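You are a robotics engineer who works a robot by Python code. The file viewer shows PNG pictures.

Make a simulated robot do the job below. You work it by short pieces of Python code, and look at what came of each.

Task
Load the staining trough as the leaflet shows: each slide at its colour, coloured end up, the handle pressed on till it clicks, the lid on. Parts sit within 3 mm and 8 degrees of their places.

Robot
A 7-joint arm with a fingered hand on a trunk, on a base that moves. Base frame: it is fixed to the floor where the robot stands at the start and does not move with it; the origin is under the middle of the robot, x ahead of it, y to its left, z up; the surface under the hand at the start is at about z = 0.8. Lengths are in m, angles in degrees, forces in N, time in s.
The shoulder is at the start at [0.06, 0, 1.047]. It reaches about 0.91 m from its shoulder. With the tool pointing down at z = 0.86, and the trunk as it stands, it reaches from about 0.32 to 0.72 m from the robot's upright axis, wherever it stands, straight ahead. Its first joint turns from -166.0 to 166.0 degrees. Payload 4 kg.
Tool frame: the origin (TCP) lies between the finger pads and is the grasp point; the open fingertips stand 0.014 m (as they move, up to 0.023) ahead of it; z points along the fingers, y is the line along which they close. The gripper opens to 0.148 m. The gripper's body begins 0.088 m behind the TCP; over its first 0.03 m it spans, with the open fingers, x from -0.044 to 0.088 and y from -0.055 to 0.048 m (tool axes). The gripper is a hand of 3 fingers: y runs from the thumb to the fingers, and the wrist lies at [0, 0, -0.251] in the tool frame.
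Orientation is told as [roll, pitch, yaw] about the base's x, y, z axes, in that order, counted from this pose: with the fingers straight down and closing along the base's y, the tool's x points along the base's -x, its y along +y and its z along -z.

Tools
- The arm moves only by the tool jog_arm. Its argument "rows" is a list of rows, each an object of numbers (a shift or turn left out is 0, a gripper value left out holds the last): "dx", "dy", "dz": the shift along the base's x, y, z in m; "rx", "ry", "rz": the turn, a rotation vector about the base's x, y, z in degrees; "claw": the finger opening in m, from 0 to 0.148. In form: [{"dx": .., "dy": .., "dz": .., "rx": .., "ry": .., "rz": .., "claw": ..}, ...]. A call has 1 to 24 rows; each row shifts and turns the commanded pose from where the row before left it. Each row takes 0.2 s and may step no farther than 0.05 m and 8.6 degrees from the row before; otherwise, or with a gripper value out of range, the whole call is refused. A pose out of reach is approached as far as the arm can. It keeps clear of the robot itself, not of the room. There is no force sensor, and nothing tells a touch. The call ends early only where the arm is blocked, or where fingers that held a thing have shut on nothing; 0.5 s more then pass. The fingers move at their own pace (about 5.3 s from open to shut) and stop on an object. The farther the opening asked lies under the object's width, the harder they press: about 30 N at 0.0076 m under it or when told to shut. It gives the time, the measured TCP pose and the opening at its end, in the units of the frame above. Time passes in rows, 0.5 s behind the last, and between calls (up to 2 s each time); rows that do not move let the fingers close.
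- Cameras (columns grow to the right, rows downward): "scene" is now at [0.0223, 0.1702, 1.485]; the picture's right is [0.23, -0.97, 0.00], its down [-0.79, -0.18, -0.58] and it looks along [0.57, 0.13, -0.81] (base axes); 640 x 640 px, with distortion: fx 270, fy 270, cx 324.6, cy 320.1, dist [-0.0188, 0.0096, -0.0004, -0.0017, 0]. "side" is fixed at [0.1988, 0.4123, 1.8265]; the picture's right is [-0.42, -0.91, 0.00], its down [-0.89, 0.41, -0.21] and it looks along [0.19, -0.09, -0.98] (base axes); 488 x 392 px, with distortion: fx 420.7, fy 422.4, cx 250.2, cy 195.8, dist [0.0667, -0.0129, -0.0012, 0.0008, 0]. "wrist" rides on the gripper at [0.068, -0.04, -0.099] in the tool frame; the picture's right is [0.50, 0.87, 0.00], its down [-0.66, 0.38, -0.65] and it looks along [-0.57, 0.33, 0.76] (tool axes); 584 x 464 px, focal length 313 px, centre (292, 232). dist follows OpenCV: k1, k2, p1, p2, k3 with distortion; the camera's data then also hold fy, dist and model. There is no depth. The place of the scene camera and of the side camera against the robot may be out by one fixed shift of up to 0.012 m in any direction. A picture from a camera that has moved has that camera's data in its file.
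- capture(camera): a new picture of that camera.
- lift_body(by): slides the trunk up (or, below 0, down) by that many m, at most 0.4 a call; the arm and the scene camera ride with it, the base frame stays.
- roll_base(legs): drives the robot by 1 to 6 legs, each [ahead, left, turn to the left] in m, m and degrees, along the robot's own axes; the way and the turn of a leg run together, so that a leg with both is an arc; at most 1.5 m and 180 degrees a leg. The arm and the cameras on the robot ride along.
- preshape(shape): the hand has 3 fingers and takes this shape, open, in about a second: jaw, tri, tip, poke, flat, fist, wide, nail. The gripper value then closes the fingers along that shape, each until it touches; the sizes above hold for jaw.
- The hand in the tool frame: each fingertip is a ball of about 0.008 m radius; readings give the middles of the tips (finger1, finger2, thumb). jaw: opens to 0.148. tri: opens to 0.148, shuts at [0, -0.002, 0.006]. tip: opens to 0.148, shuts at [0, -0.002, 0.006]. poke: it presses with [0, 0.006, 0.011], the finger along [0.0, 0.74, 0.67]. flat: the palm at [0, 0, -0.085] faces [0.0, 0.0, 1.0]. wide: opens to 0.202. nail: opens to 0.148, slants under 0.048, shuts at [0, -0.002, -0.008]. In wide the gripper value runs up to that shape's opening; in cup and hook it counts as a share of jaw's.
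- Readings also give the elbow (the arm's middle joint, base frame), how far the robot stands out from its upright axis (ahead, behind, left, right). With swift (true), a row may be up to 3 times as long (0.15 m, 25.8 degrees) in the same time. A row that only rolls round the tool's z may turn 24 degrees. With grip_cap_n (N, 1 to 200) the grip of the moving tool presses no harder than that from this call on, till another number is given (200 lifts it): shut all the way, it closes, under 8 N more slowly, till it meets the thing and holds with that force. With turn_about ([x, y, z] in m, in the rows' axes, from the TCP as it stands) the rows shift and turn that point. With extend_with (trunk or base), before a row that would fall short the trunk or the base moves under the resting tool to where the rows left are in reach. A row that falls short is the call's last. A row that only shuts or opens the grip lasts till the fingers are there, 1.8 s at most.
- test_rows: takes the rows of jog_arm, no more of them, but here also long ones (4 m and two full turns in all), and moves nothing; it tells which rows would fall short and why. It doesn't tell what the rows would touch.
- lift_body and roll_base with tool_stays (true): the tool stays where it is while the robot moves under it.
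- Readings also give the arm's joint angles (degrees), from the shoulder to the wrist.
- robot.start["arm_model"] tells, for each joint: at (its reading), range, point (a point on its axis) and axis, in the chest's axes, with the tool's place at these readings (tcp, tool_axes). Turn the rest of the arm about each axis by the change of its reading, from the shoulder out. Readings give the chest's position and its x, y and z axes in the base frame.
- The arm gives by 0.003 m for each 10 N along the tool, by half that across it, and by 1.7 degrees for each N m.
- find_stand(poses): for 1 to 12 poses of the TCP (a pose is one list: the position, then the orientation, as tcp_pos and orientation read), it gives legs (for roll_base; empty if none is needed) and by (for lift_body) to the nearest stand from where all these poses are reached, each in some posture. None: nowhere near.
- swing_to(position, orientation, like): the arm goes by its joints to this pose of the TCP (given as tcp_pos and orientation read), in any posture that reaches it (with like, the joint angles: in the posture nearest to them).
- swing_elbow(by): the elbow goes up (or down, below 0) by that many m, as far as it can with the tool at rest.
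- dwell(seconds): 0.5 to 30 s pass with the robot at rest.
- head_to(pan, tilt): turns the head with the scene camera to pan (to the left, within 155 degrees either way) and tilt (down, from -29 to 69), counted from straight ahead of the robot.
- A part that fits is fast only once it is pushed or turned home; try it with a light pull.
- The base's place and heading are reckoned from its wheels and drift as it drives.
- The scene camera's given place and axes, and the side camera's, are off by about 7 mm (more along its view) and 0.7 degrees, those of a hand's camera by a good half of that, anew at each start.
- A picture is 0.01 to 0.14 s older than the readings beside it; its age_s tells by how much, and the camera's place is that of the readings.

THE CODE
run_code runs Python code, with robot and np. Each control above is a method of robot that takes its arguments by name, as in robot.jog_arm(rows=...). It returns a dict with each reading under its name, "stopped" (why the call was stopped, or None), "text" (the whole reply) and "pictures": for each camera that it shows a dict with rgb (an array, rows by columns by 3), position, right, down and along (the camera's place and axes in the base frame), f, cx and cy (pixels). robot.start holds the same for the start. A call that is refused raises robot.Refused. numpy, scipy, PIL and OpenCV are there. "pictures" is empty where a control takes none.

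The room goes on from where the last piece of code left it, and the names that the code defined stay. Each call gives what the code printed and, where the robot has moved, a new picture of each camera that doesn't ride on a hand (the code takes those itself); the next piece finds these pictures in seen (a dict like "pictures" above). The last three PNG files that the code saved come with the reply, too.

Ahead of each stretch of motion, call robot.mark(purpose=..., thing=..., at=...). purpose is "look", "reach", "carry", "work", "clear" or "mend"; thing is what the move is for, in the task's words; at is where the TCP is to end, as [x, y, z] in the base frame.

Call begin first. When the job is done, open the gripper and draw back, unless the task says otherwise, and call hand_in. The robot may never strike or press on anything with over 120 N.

Request:
begin()

```text
The code runs in /workdir/runs/start0.
time_s: 0.0
tcp_pos: [0.3571, -0.0226, 1.1619]
orientation: [0.0, 0.0, 0.1]
opening: 0.1479
shape: jaw
fingertips: [[0.0706, 0.0408, 0.0056], [-0.0711, 0.0406, 0.0056], [0.0, -0.0815, 0.0065]]
joint angles: [-9.8, -11.1, -11.7, 102.4, -2.2, 88.5, -91.6]
elbow: [0.0307, -0.014, 1.3861]
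trunk travel left (down, up): [-0.482, 0.108]
robot x, y, heading: [0.0005, -0.0025, 0.1]
stands out: [0.439, 0.285, 0.34, 0.261]
chest position: [-0.0012, 0.0013, 1.0469]
chest axes: [[1.0, 0.0, 0.0], [0.0, 1.0, -0.0001], [0.0, 0.0001, 1.0]]
head pan, tilt: [13.2, 54.3]
at 0 s; pictures: scene, side
```

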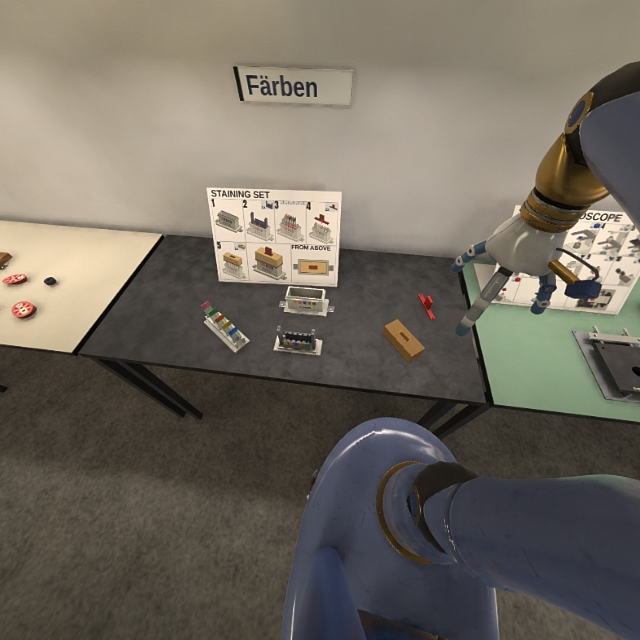

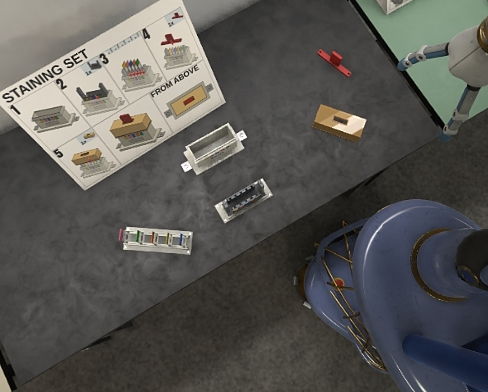

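```python
from PIL import Image
import cv2
print(robot.start.keys())
for k,v in robot.start.items():
    if k not in('pictures',): print(k,v)
P=robot.start['pictures']
for k,v in P.items():
    print(k,{a:b for a,b in v.items() if a!='rgb'})
def crop(pic,box,s,name,interp=Image.LANCZOS):
    im=Image.fromarray(pic['rgb']).crop(box)
    im=im.resize((im.width*s,im.height*s),interp); im.save(name)
crop(P['scene'],(190,175,450,375),5,'a.png')
crop(P['side'],(0,0,244,196),5,'b.png')
crop(P['side'],(100,100,300,270),6,'c.png')
```

```text
dict_keys(['stopped', 'text', 'time_s', 'tcp_pos', 'orientation', 'opening', 'shape', 'fingertips', 'joint angles', 'elbow', 'trunk travel left (down, up)', 'robot x, y, heading', 'stands out', 'chest position', 'chest axes', 'head pan, tilt', 'pictures', 'arm_model'])
stopped None
text time_s: 0.0
tcp_pos: [0.3571, -0.0226, 1.1619]
orientation: [0.0, 0.0, 0.1]
opening: 0.1479
shape: jaw
fingertips: [[0.0706, 0.0408, 0.0056], [-0.0711, 0.0406, 0.0056], [0.0, -0.0815, 0.0065]]
joint angles: [-9.8, -11.1, -11.7, 102.4, -2.2, 88.5, -91.6]
elbow: [0.0307, -0.014, 1.3861]
trunk travel left (down, up): [-0.482, 0.108]
robot x, y, heading: [0.0005, -0.0025, 0.1]
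stands out: [0.439, 0.285, 0.34, 0.261]
chest position: [-0.0012, 0.0013, 1.0469]
chest axes: [[1.0, 0.0, 0.0], [0.0, 1.0, -0.0001], [0.0, 0.0001, 1.0]]
head pan, tilt: [13.2, 54.3]
time_s 0.0
tcp_pos [0.3571, -0.0226, 1.1619]
orientation [0.0, 0.0, 0.1]
opening 0.1479
shape jaw
fingertips [[0.0706, 0.0408, 0.0056], [-0.0711, 0.0406, 0.0056], [0.0, -0.0815, 0.0065]]
joint angles [-9.8, -11.1, -11.7, 102.4, -2.2, 88.5, -91.6]
elbow [0.0307, -0.014, 1.3861]
trunk travel left (down, up) [-0.482, 0.108]
robot x, y, heading [0.0005, -0.0025, 0.1]
stands out [0.439, 0.285, 0.34, 0.261]
chest position [-0.0012, 0.0013, 1.0469]
chest axes [[1.0, 0.0, 0.0], [0.0, 1.0, -0.0001], [0.0, 0.0001, 1.0]]
head pan, tilt [13.2, 54.3]
arm_model {'at': [-9.77, -11.1, -11.68, 102.41, -2.23, 88.47, -91.64], 'range': [[-164.0, 164.0], [-84.0, 118.0], [-147.0, 147.0], [2.0, 147.0], [-164.0, 164.0], [-115.0, 115.0], [-172.0, 172.0]], 'point': [[0.06, -0.0001, -0.1617], [0.06, -0.0001, 0.0002], [0.0408, -0.0034, 0.0993], [0.032, -0.0124, 0.3374], [0.1363, -0.0168, 0.3711], [0.356, -0.0231, 0.3652], [0.356, -0.0231, 0.2952]], 'axis': [[0.0, 0.0001, -1.0], [-0.1697, 0.9855, 0.0001], [-0.1898, -0.0327, 0.9813], [0.0296, 0.9988, 0.0391], [0.9992, -0.0286, -0.0267], [0.0286, 0.9996, 0.0001], [0.0, 0.0001, -1.0]], 'slides': [False, False, False, False, False, False, False], 'tcp': [0.356, -0.0231, 0.1145], 'tool_axes': [[-1.0, -0.0001, 0.0], [-0.0001, 1.0, 0.0001], [0.0, 0.0001, -1.0]]}
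scene {'position': array([0.0223, 0.1702, 1.485 ]), 'right': array([ 2.276e-01, -9.738e-01,  1.000e-04]), 'down': array([-0.791 , -0.1849, -0.5832]), 'along': array([ 0.5679,  0.1327, -0.8124]), 'f': 270.0, 'cx': 324.6, 'cy': 320.1, 'fy': 270.0, 'dist': array([-0.0188,  0.0096, -0.0004, -0.0017,  0.    ]), 'model': 'radial', 'age_s': 0.039}
wrist {'position': array([ 0.287 , -0.0617,  1.2598]), 'right': array([-5.001e-01,  8.660e-01,  4.000e-04]), 'down': array([0.6554, 0.3781, 0.6538]), 'along': array([ 0.566 ,  0.3272, -0.7567]), 'f': 312.8, 'cx': 292.0, 'cy': 232.0, 'age_s': 0.028}
side {'position': array([0.1988, 0.4123, 1.8265]), 'right': array([-0.4221, -0.9065,  0.    ]), 'down': array([-0.8863,  0.4127, -0.21  ]), 'along': array([ 0.1904, -0.0887, -0.9777]), 'f': 420.7, 'cx': 250.2, 'cy': 195.8, 'fy': 422.4, 'dist': array([ 0.0667, -0.0129, -0.0012,  0.0008,  0.    ]), 'model': 'radial', 'age_s': 0.074}
at 0 s; pictures: a.png, b.png, c.png
```

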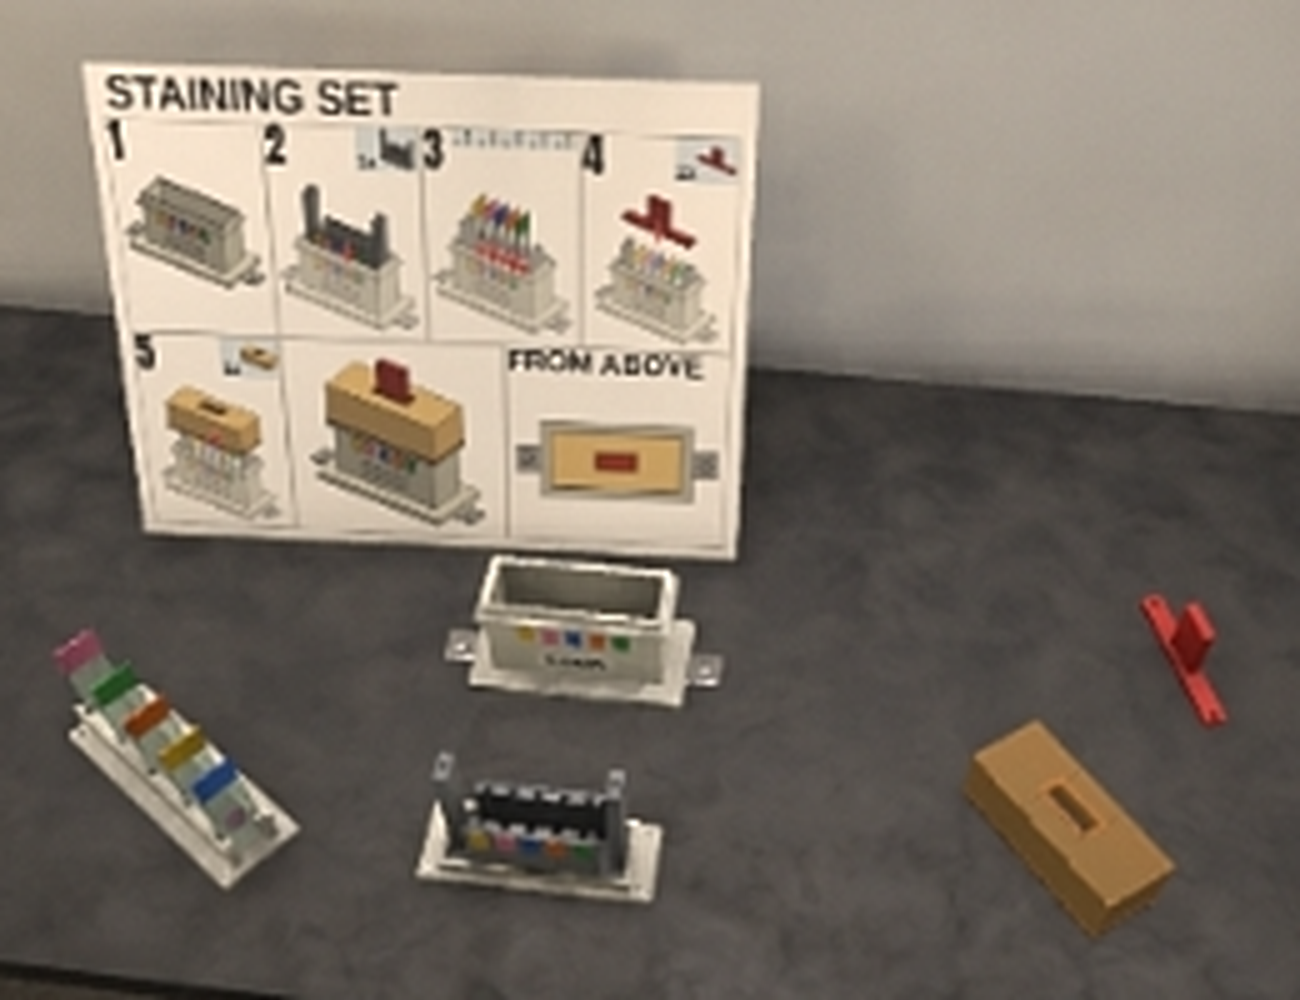

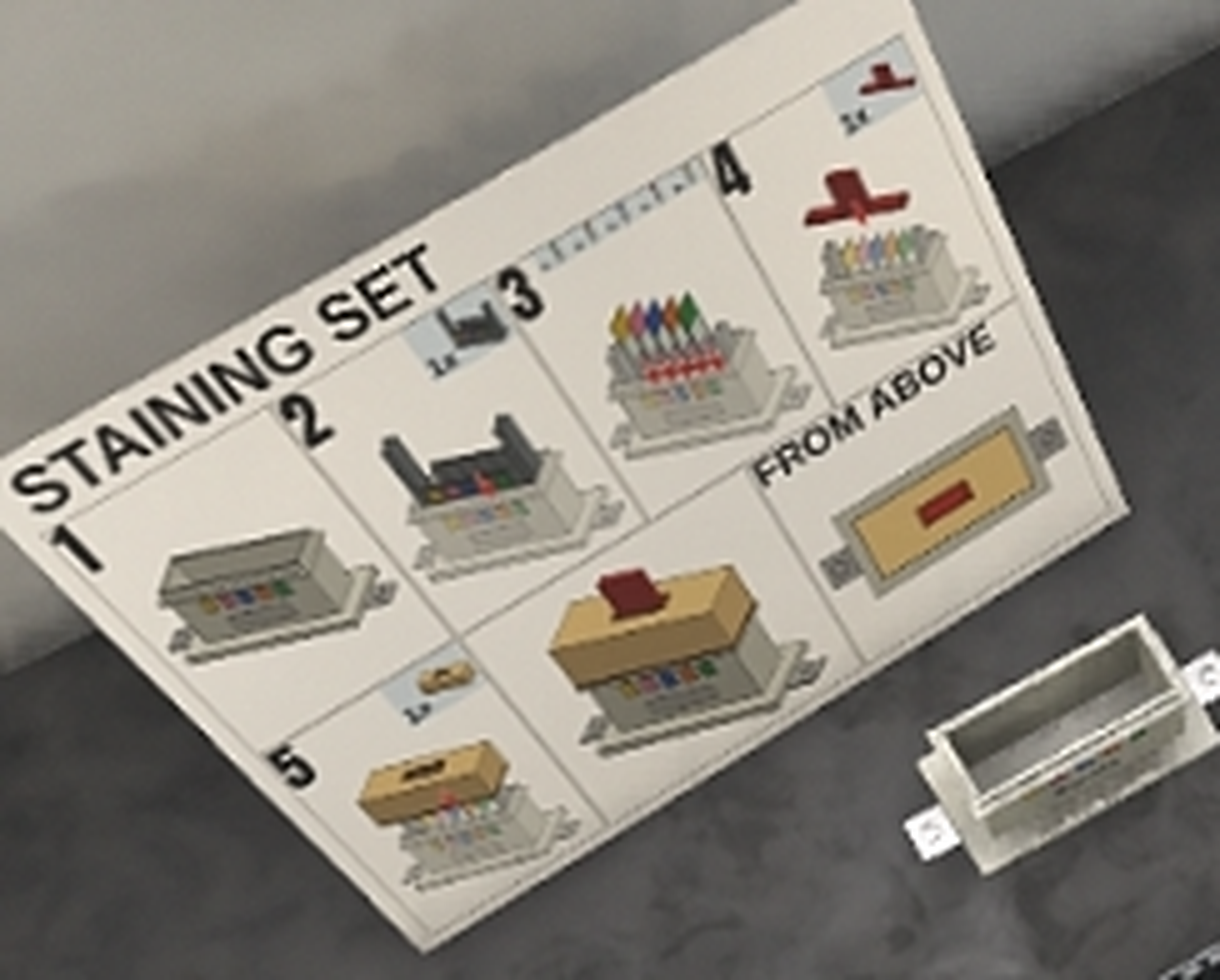

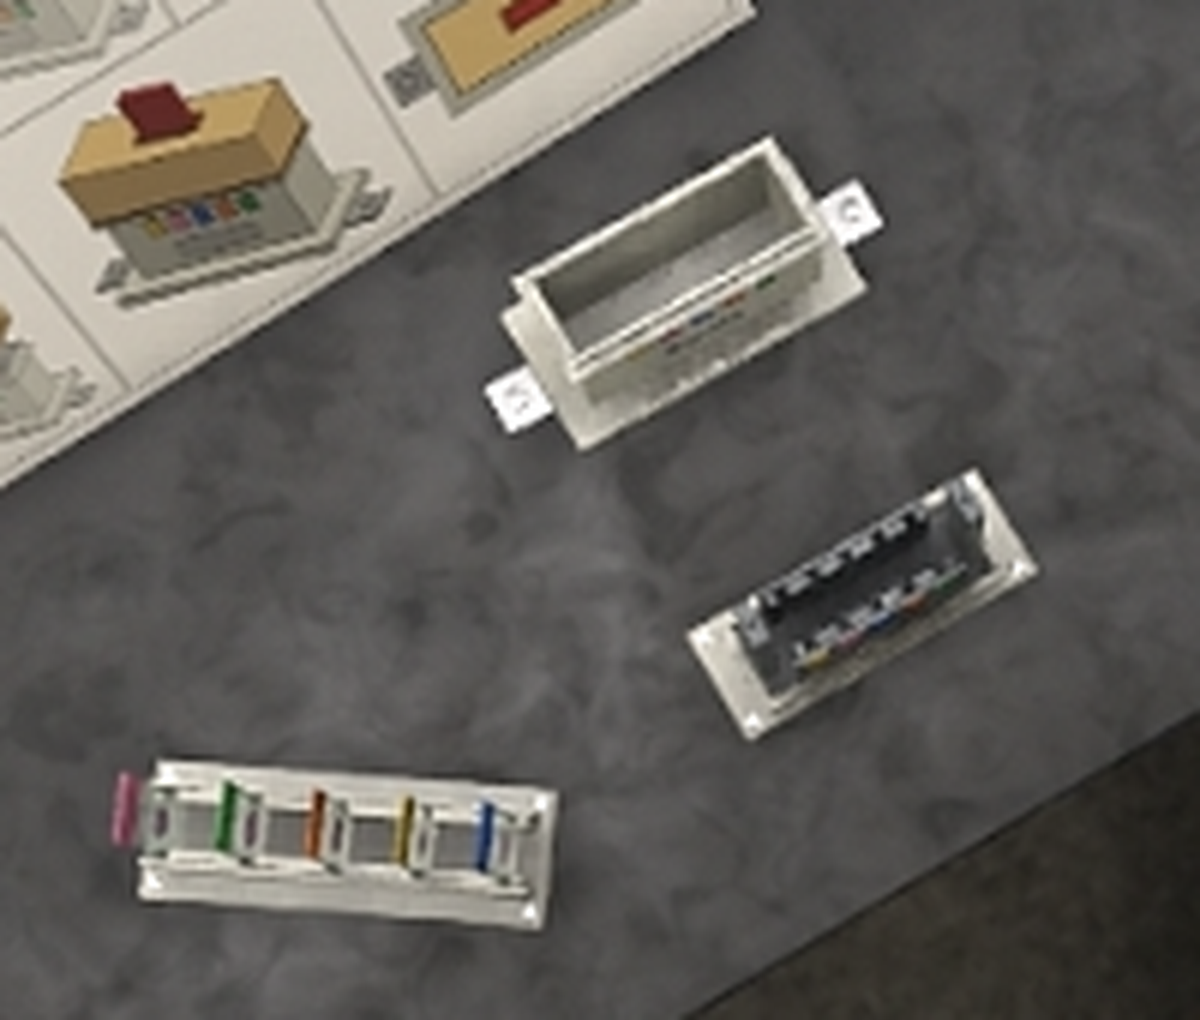

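```python
from scipy.spatial.transform import Rotation as Rot
from scipy.optimize import least_squares
from PIL import ImageDraw
def Kof(p): return np.array([[p['f'],0,p['cx']],[0,p.get('fy',p['f']),p['cy']],[0,0,1.]])
def Dof(p): return np.array(p.get('dist',np.zeros(5)),float)
def Rof(p):
    M=np.array([p['right'],p['down'],p['along']],float)
    U,_,V=np.linalg.svd(M); return U@V
def proj(p,X):
    X=np.atleast_2d(np.array(X,float)); C=(X-p['position'])@Rof(p).T
    uv,_=cv2.projectPoints(C.reshape(-1,1,3),np.zeros(3),np.zeros(3),Kof(p),Dof(p))
    return uv.reshape(-1,2)
def ray(p,uv):
    n=cv2.undistortPoints(np.array(uv,float).reshape(1,1,2),Kof(p),Dof(p)).ravel()
    d=Rof(p).T@np.array([n[0],n[1],1]); return d/np.linalg.norm(d)
def onz(p,uv,z):
    d=ray(p,uv); return p['position']+d*(z-p['position'][2])/d[2]
def tri(obs):
    A=np.zeros((3,3));b=np.zeros(3)
    for p,uv in obs:
        d=ray(p,uv);M=np.eye(3)-np.outer(d,d);A+=M;b+=M@p['position']
    X=np.linalg.solve(A,b)
    return X,[np.round(proj(p,X)[0]-uv,1) for p,uv in obs]
def zoom(pic,box,s,name,grid=10,interp=Image.BICUBIC,gamma=1.0,pts=None,lines=None):
    a=pic['rgb']
    if gamma!=1: a=(255*(a/255.)**gamma).astype(np.uint8)
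    im=Image.fromarray(a).crop(box); im=im.resize((im.width*s,im.height*s),interp)
    d=ImageDraw.Draw(im)
    f=lambda u,v:((u-box[0]+.5)*s,(v-box[1]+.5)*s)
    if grid:
        for u in range(-(-box[0]//grid)*grid,box[2],grid):
            x=f(u,0)[0]; d.line([(x,0),(x,8)],fill=(255,255,0)); d.text((x+2,8),str(u),fill=(255,255,0))
        for v in range(-(-box[1]//grid)*grid,box[3],grid):
            y=f(0,v)[1]; d.line([(0,y),(8,y)],fill=(255,255,0)); d.text((10,y-5),str(v),fill=(255,255,0))
    if lines is not None:
        for L in lines:
            col=(0,255,255)
            if isinstance(L,tuple): L,col=L
            uv=proj(pic,L); d.line([f(*q) for q in uv],fill=col,width=1)
    if pts is not None:
        for q in proj(pic,pts):
            x,y=f(*q); d.ellipse([x-2,y-2,x+2,y+2],outline=(255,0,255))
    im.save(name)
Image.fromarray(P['wrist']['rgb']).resize((1168,928),Image.BICUBIC).save('a.png')
zoom(P['side'],(170,110,285,230),10,'b.png')
zoom(P['scene'],(265,275,345,365),13,'c.png')
```

```text
at 0 s; pictures: a.png, b.png, c.png
```

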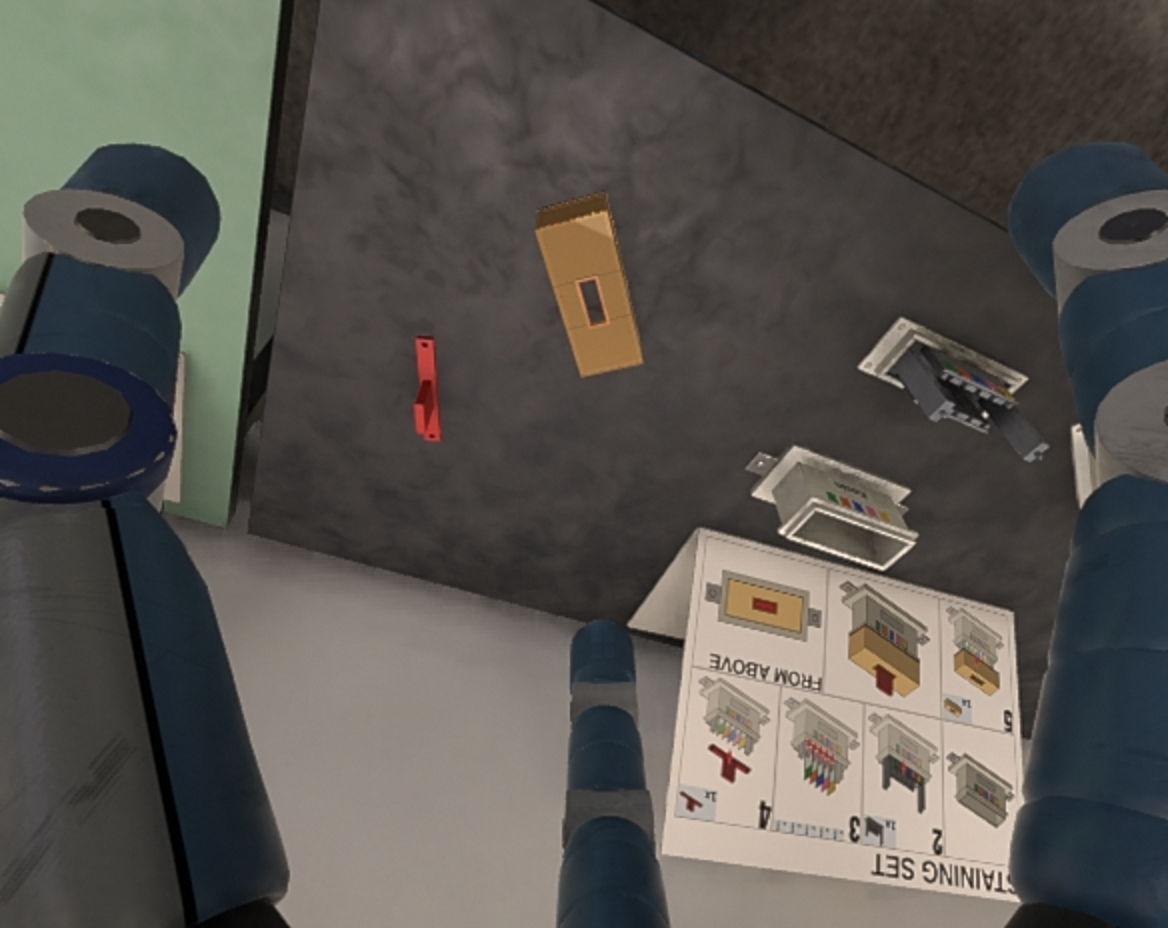

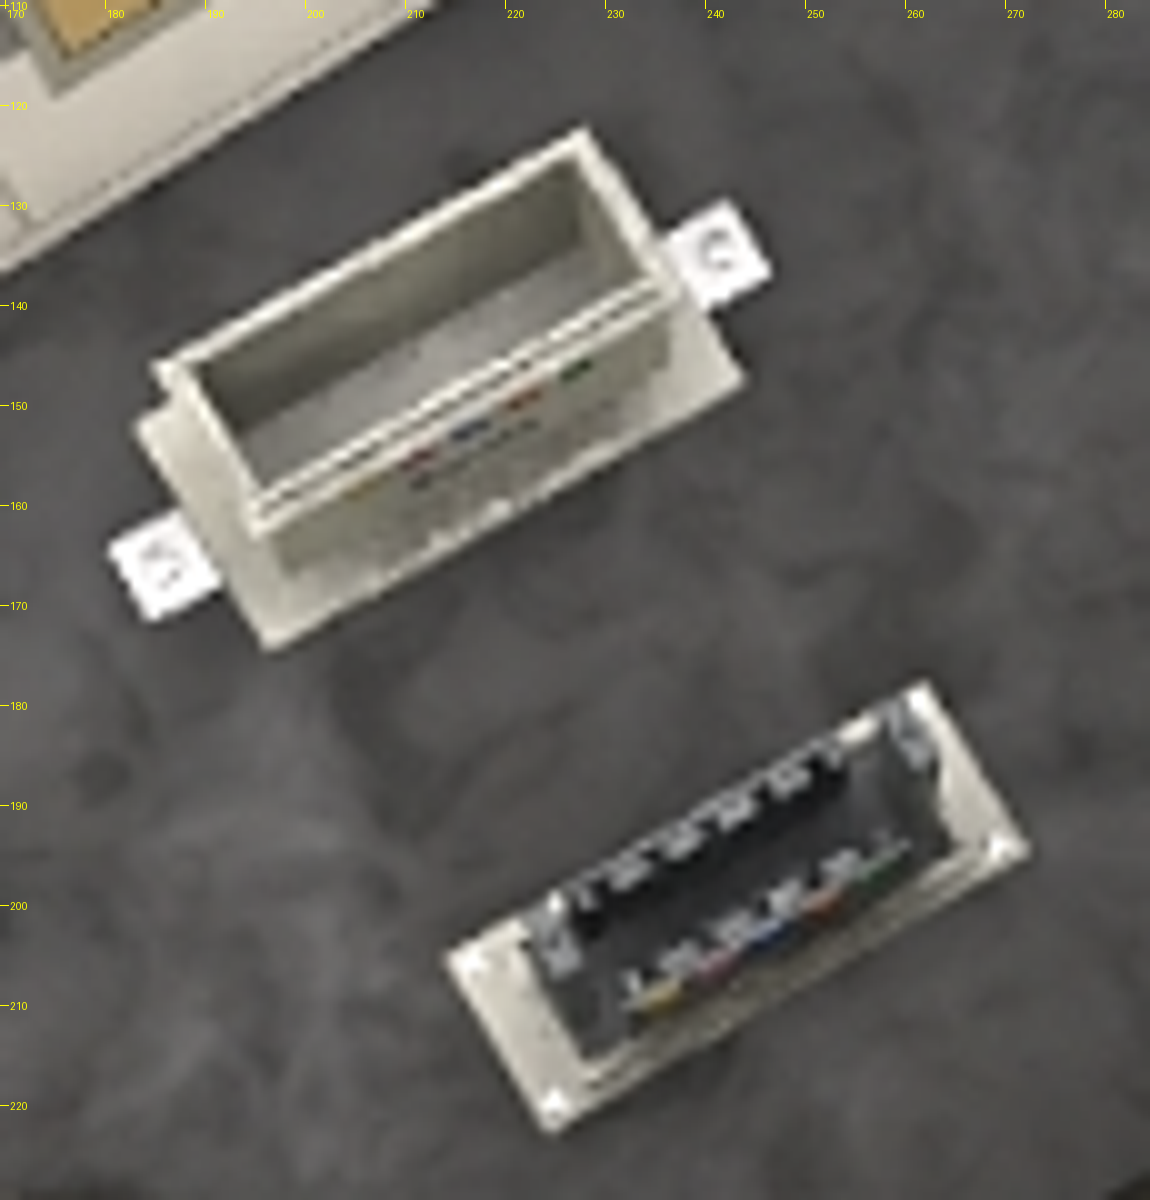

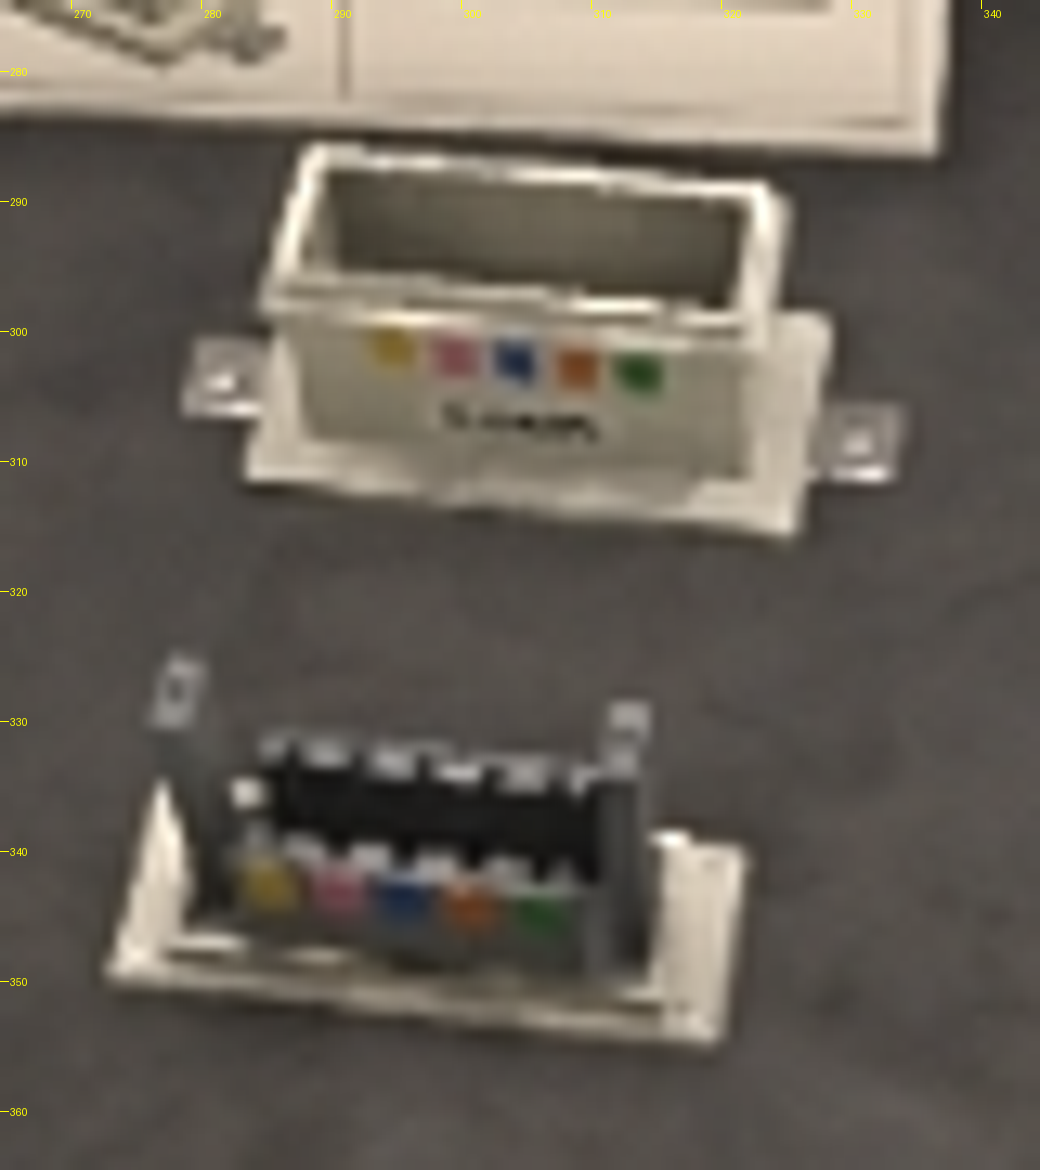

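```python
zoom(P['wrist'],(365,150,535,295),7,'a.png')
zoom(P['wrist'],(195,85,335,230),8,'b.png')
zoom(P['side'],(300,35,380,150),10,'c.png')
```

```text
at 0 s; pictures: a.png, b.png, c.png
```

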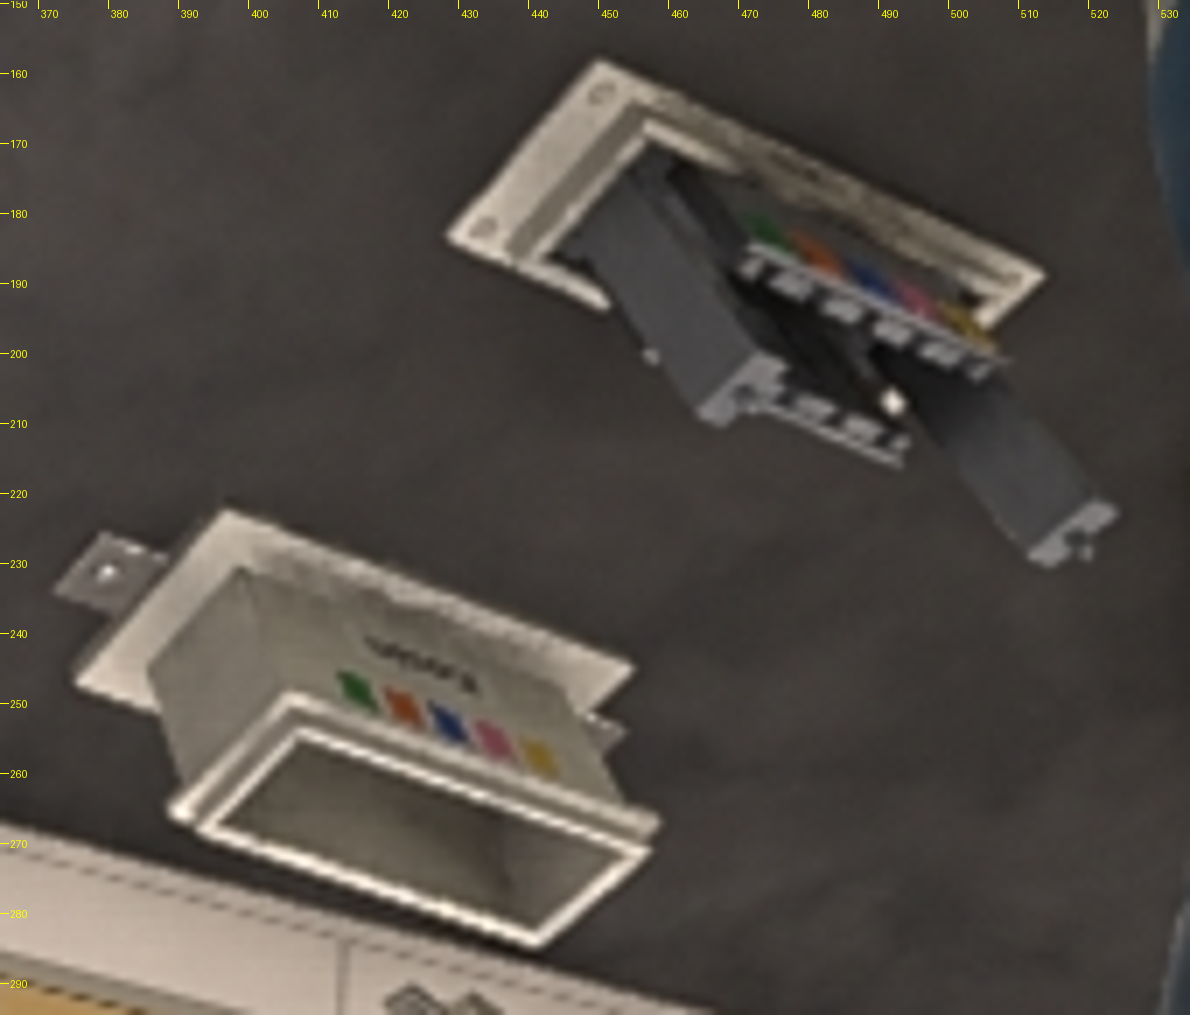

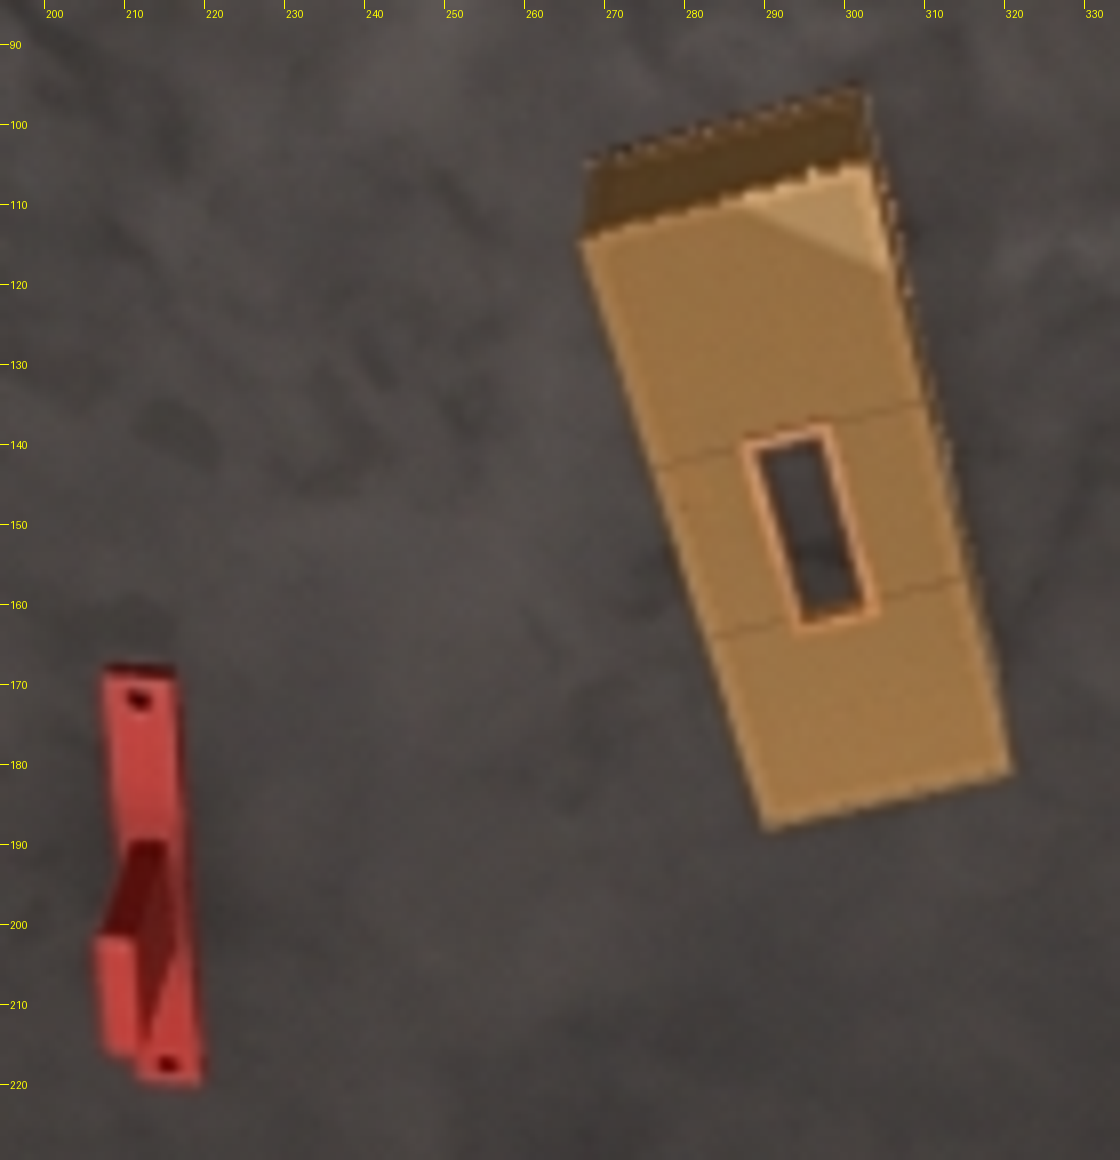

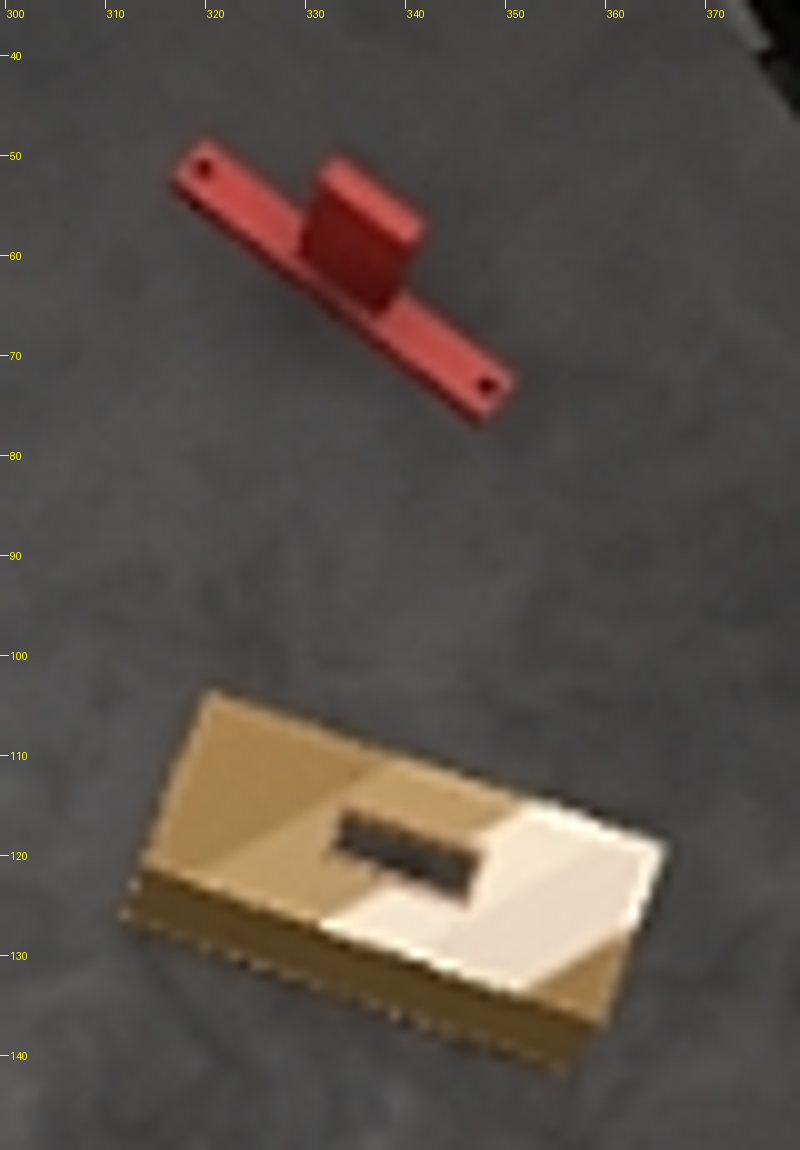

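```python
zoom(P['side'],(110,215,205,265),12,'a.png')
zoom(P['scene'],(195,295,255,360),16,'b.png')
zoom(P['scene'],(375,285,445,370),13,'c.png')
```

```text
at 0 s; pictures: a.png, b.png, c.png
```

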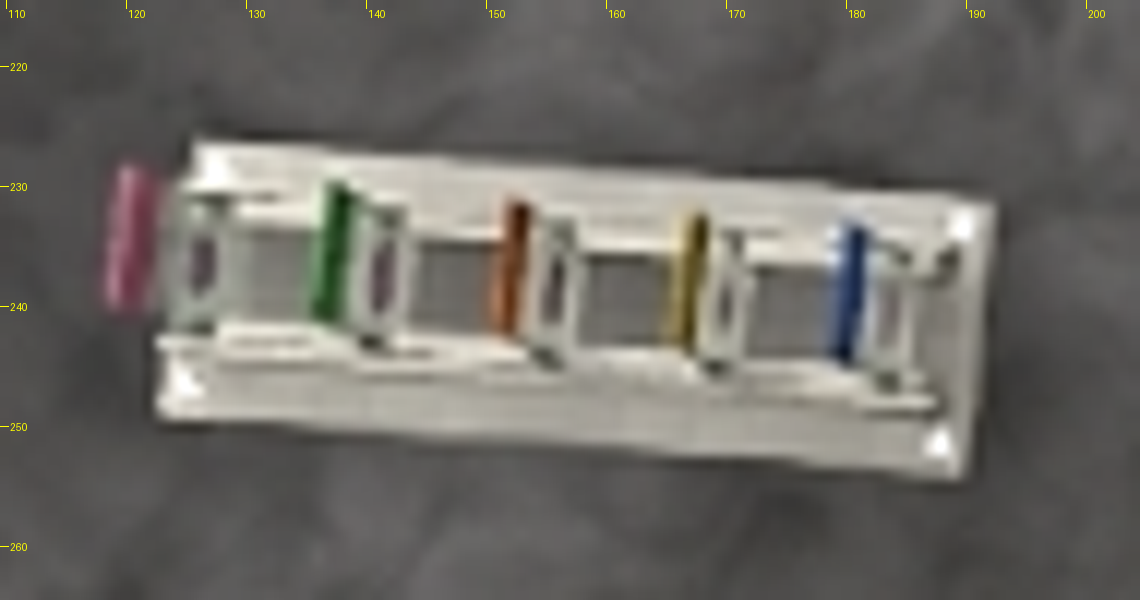

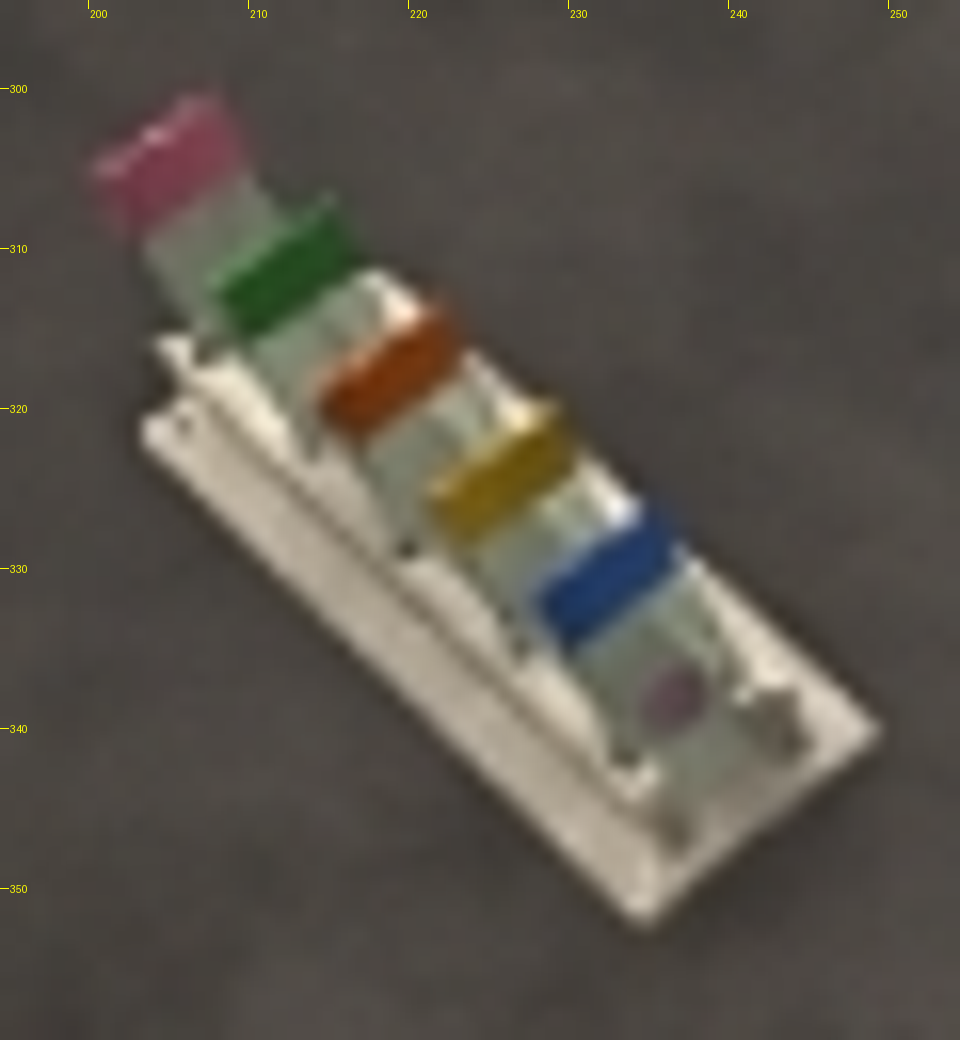

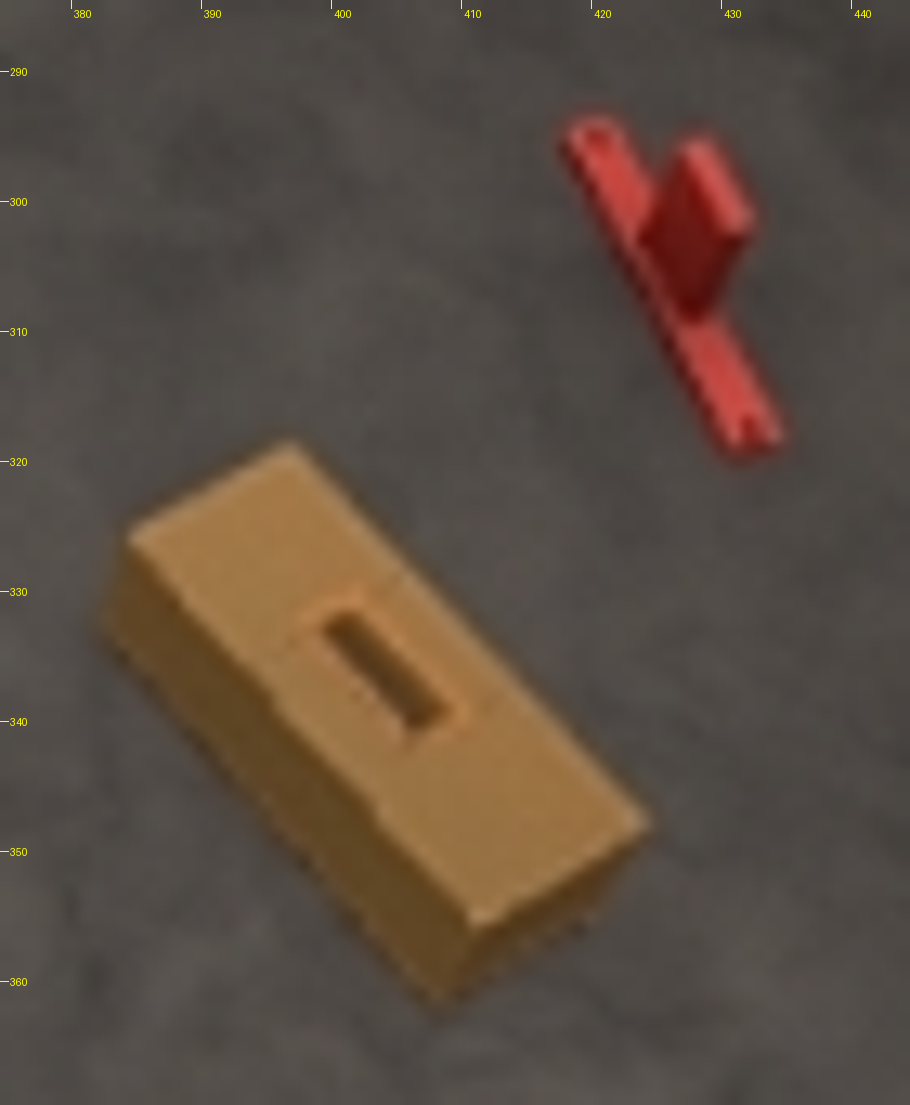

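```python
def Z(box,s): return lambda X,Y:np.array([box[0]+X/s-.5,box[1]+Y/s-.5])
sd1=Z((170,110),10); sc1=Z((265,275),13); wr1=Z((365,150),7); wr2=Z((195,85),8); sd2=Z((300,35),10); sc2=Z((375,285),13); sd3=Z((110,215),12); sc3=Z((195,295),16)
OBS={
'tb_FL':dict(side=sd1(270,653),scene=sc1(243,481),wrist=wr1(635,667)),
'tb_FR':dict(side=sd1(747,378),scene=sc1(797,537),wrist=wr1(226,509)),
'tb_BR':dict(scene=sc1(830,315),wrist=wr1(73,684)),
'ts_R':dict(side=sd1(715,252),scene=sc1(858,441),wrist=wr1(108,571)),
'ts_L':dict(side=sd1(163,565),scene=sc1(223,380)),
'tr_BL':dict(side=sd1(168,362),scene=sc1(310,143),wrist=wr1(540,949)),
'tr_BR':dict(side=sd1(583,127),scene=sc1(768,182),wrist=wr1(194,830)),
'tr_FL':dict(side=sd1(256,512),scene=sc1(272,290),wrist=wr1(652,850)),
'tr_FR':dict(side=sd1(668,277),scene=sc1(755,322),wrist=wr1(300,727)),
'rb_FL':dict(side=sd1(551,1136),scene=sc1(105,978),wrist=wr1(1047,273)),
'rb_FR':dict(side=sd1(1032,850),scene=sc1(721,1044),wrist=wr1(598,58)),
'rb_BR':dict(side=sd1(925,679),scene=sc1(748,847),wrist=wr1(445,237)),
'rb_BL':dict(side=sd1(443,958)),
'post_L':dict(side=sd1(552,942),scene=sc1(178,691),wrist=wr1(1072,533)),
'post_R':dict(side=sd1(908,736),scene=sc1(625,737),wrist=wr1(741,389)),
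'lid_a':dict(side=sd2(208,688),scene=sc2(291,440),wrist=wr2(763,831)),
'lid_b':dict(side=sd2(668,846),scene=sc2(653,823),wrist=wr2(578,241)),
'lid_c':dict(side=sd2(606,1024),scene=sc2(478,929),wrist=wr2(868,161)),
'lid_d':dict(side=sd2(142,863),scene=sc2(126,537),wrist=wr2(1015,772)),
'h_far':dict(side=sd2(204,168),scene=sc2(596,135),wrist=wr2(168,1064)),
'h_near':dict(side=sd2(486,385),scene=sc2(750,428),wrist=wr2(139,699)),
'h_top':dict(side=sd2(372,199),scene=sc2(714,183),wrist=wr2(118,995)),
'sb_1':dict(side=sd3(155,418),scene=sc3(137,438)),
'sb_2':dict(side=sd3(965,480),scene=sc3(645,930)),
'sb_3':dict(side=sd3(996,203),scene=sc3(883,732)),
'pink':dict(side=sd3(120,238),scene=sc3(150,130)),
'green':dict(side=sd3(322,252),scene=sc3(272,243)),
'orange':dict(side=sd3(503,270),scene=sc3(375,345)),
'yellow':dict(side=sd3(683,283),scene=sc3(487,445)),
'blue':dict(side=sd3(840,294),scene=sc3(595,550)),
}
for k,o in OBS.items():
    if len(o)>1:
        X,r=tri([(P[c],uv) for c,uv in o.items()]); print(k,X.round(4),r)
def perturb(p,v):
    q=dict(p); R=Rot.from_rotvec(v[3:]).as_matrix(); M=Rof(p)@R.T
    q['position']=p['position']+v[:3]; q['right'],q['down'],q['along']=M; return q
names=[k for k,o in OBS.items() if len(o)>1]
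cams=['scene','side','wrist']
X0=np.array([tri([(P[c],uv) for c,uv in OBS[k].items()])[0] for k in names])
def res(x):
    r=[];C={c:perturb(P[c],x[6*i:6*i+6]) for i,c in enumerate(cams)}
    X=x[18:].reshape(-1,3)
    for k,Xk in zip(names,X):
        for c,uv in OBS[k].items(): r+=list((proj(C[c],Xk)[0]-uv)/0.5)
    for i,(sp,sr) in enumerate([(.008,.5),(.008,.5),(.003,.3)]):
        r+=list(x[6*i:6*i+3]/sp)+list(x[6*i+3:6*i+6]/np.radians(sr))
    return np.array(r)
s=least_squares(res,np.r_[np.zeros(18),X0.ravel()],x_scale=0.01)
print(s.cost); print(s.x[:18].reshape(3,6).round(4))
W0=dict(zip(names,s.x[18:].reshape(-1,3)))
for k in names: print(k,W0[k].round(4))
C0={c:perturb(P[c],s.x[6*i:6*i+6]) for i,c in enumerate(cams)}
```

```text
tb_FL [0.4932 0.4171 0.8178] [array([1.7, 1.9]), array([-1.3, -0.7]), array([-3. ,  1.2])]
tb_FR [0.5079 0.282  0.8168] [array([1.1, 2.3]), array([-0.7, -0.6]), array([-2.7,  1.6])]
tb_BR [0.5684 0.2854 0.8233] [array([0. , 0.3]), array([-0.1,  0.5])]
ts_R [0.544  0.2748 0.81  ] [array([0.9, 2.2]), array([-0.6, -0.4]), array([-2.5,  1.8])]
ts_L [0.5384 0.4352 0.7941] [array([-0.1,  0.3]), array([ 0.2, -0.1])]
tr_BL [0.5499 0.4109 0.8788] [array([1.5, 2. ]), array([-1.2, -0.9]), array([-2.9,  0.8])]
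tr_BR [0.5621 0.3005 0.8782] [array([0.6, 2.5]), array([-0.3, -0.5]), array([-2.5,  1.6])]
tr_FL [0.5077 0.4067 0.8769] [array([1.7, 2.3]), array([-1.2, -1.3]), array([-3.1,  0.4])]
tr_FR [0.5196 0.2957 0.879 ] [array([1.3, 2. ]), array([-1.1, -0.7]), array([-2.8,  1.2])]
rb_FL [0.3554 0.4027 0.8166] [array([1.9, 1.5]), array([-1.3, -0.2]), array([-3.4,  2.3])]
rb_FR [0.3701 0.2673 0.8156] [array([1.6, 1.6]), array([-0.9,  0.1]), array([-3. ,  3.1])]
rb_BR [0.4207 0.2731 0.8143] [array([1.3, 1.6]), array([-0.7,  0. ]), array([-2.6,  2.5])]
post_L [0.3833 0.3847 0.8946] [array([2. , 1.4]), array([-1.6, -0.3]), array([-3.7,  1.9])]
post_R [0.3929 0.2924 0.8942] [array([1.6, 1.3]), array([-1.2, -0.1]), array([-3.1,  2.2])]
lid_a [0.5245 0.0688 0.8456] [array([-0.1,  1.8]), array([ 0.2, -0.2]), array([-1.7,  1.7])]
lid_b [ 0.4396 -0.0139  0.847 ] [array([-0.2,  1.6]), array([0.7, 0.3]), array([-1.2,  2.8])]
lid_c [0.4049 0.0211 0.8481] [array([0.1, 1.7]), array([0.7, 0.4]), array([-1.3,  3.5])]
lid_d [0.4892 0.1035 0.8462] [array([0.4, 2.1]), array([-0.1, -0.3]), array([-2.2,  2. ])]
h_far [ 0.6677 -0.0068  0.8092] [array([-0.7,  1.7]), array([ 0.5, -0. ]), array([-1.4,  1.3])]
h_near [ 0.5815 -0.0458  0.8088] [array([-0.6,  1.7]), array([0.6, 0.1]), array([-1.4,  1.7])]
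h_top [ 0.6258 -0.0265  0.8442] [array([-0.9,  1.8]), array([ 0.7, -0.1]), array([-1.3,  1.2])]
sb_1 [0.4125 0.656  0.7908] [array([ 0.2, -0.6]), array([-0.4,  0.2])]
sb_2 [0.3316 0.5118 0.7933] [array([ 0.2, -0.8]), array([-0.6,  0.4])]
sb_3 [0.3795 0.484  0.7967] [array([ 0.2, -0.6]), array([-0.5,  0.3])]
pink [0.4301 0.6303 0.8724] [array([ 0.2, -0.7]), array([-0.5,  0.3])]
green [0.412  0.5974 0.8708] [array([ 0.2, -0.7]), array([-0.5,  0.3])]
orange [0.394  0.5676 0.8728] [array([ 0.2, -0.7]), array([-0.5,  0.3])]
yellow [0.3771 0.5375 0.8752] [array([ 0.2, -0.8]), array([-0.6,  0.3])]
blue [0.3632 0.5121 0.8714] [array([ 0.2, -0.7]), array([-0.6,  0.3])]
9.930244737801505
[[-0.0084 -0.0011  0.0128  0.001   0.001  -0.0012]
 [ 0.0001 -0.0024 -0.0071 -0.003   0.0065  0.0033]
 [ 0.0012  0.0005 -0.0008  0.0002 -0.0031 -0.0018]]
tb_FL [0.489  0.4144 0.8224]
tb_FR [0.5034 0.2796 0.8218]
tb_BR [0.5724 0.2871 0.8207]
ts_R [0.5388 0.2723 0.8154]
ts_L [0.5214 0.4299 0.8178]
tr_BL [0.5452 0.408  0.8835]
tr_BR [0.557  0.2977 0.8829]
tr_FL [0.5036 0.404  0.8819]
tr_FR [0.5152 0.2936 0.8837]
rb_FL [0.3525 0.401  0.819 ]
rb_FR [0.367  0.2656 0.8179]
rb_BR [0.4173 0.2712 0.8174]
post_L [0.3804 0.3831 0.8971]
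post_R [0.3901 0.2907 0.8965]
lid_a [0.5189 0.0674 0.8527]
lid_b [ 0.4354 -0.0147  0.8533]
lid_c [0.4015 0.0197 0.8526]
lid_d [0.4843 0.102  0.8523]
h_far [ 0.6579 -0.0068  0.8197]
h_near [ 0.5732 -0.0453  0.8193]
h_top [ 0.6167 -0.0262  0.8545]
sb_1 [0.3964 0.6432 0.8194]
sb_2 [0.3195 0.5049 0.8166]
sb_3 [0.3665 0.4778 0.8196]
pink [0.414  0.6187 0.8983]
green [0.3969 0.5872 0.8958]
orange [0.3799 0.5586 0.8968]
yellow [0.3638 0.5297 0.898 ]
blue [0.3507 0.5052 0.8934]
at 0 s; pictures: none, as the robot has not moved
```

```python
zt=0.813
for uv in [(78,352),(300,380),(488,402),(163,235),(460,258)]: print('table',onz(C0['scene'],uv,zt).round(3))
for uv in [(25,388),(230,260),(430,143)]: print('table side',onz(C0['side'],uv,zt).round(3))
for a,b,c in [((218,281),(84,190),(507,305)),((337,286),(225.5,102),(349,264)),((342,191),None,(331,427))]:
    o=[(C0['scene'],np.array(a,float))]+([(C0['side'],np.array(b,float))] if b else [])+[(C0['wrist'],np.array(c,float))]
    print('leaflet',tri(o))
poses=[[0.414,0.619,0.89,0,0,-29],[0.414,0.619,1.0,0,0,-29],[0.351,0.505,0.89,0,0,-29],[0.42,0.34,0.89,0,0,-24],[0.565,0.355,1.0,0,0,-24],[0.53,0.351,0.9,0,0,6],[0.616,-0.026,0.84,0,0,24],[0.616,-0.026,0.98,0,0,24],[0.46,0.044,0.84,0,0,45]]
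print(robot.find_stand(poses=poses)['text'])
zoom(P['side'],(250,130,488,392),4,'a.png',grid=20,gamma=0.6)
zoom(P['scene'],(420,180,640,400),5,'b.png',grid=20,gamma=0.8)
zoom(P['wrist'],(325,260,525,455),6,'c.png',grid=0)
Image.open('c.png').rotate(180).save('c.png')
```

```text
table [0.22  0.95  0.813]
table [0.283 0.301 0.813]
table [ 0.334 -0.189  0.813]
table [0.758 1.015 0.813]
table [ 0.887 -0.151  0.813]
table side [0.207 0.939 0.813]
table side [0.268 0.425 0.813]
table side [ 0.323 -0.145  0.813]
leaflet (array([0.56549534, 0.67496138, 0.82043073]), [array([0.2, 0. ]), array([0. , 0.7]), array([-0.3,  0.4])])
leaflet (array([0.63395888, 0.27158919, 0.82101442]), [array([-0.2,  0.1]), array([ 0.2, -0.6]), array([ 0.3, -0.4])])
leaflet (array([0.77345121, 0.2935968 , 1.07600329]), [array([-0.1,  0.2]), array([-0.2,  0.4])])
legs: [[0.15, 0.15, 0.0]]
by: 0.1
at 0 s; pictures: scene, side, a.png, b.png, c.png
```

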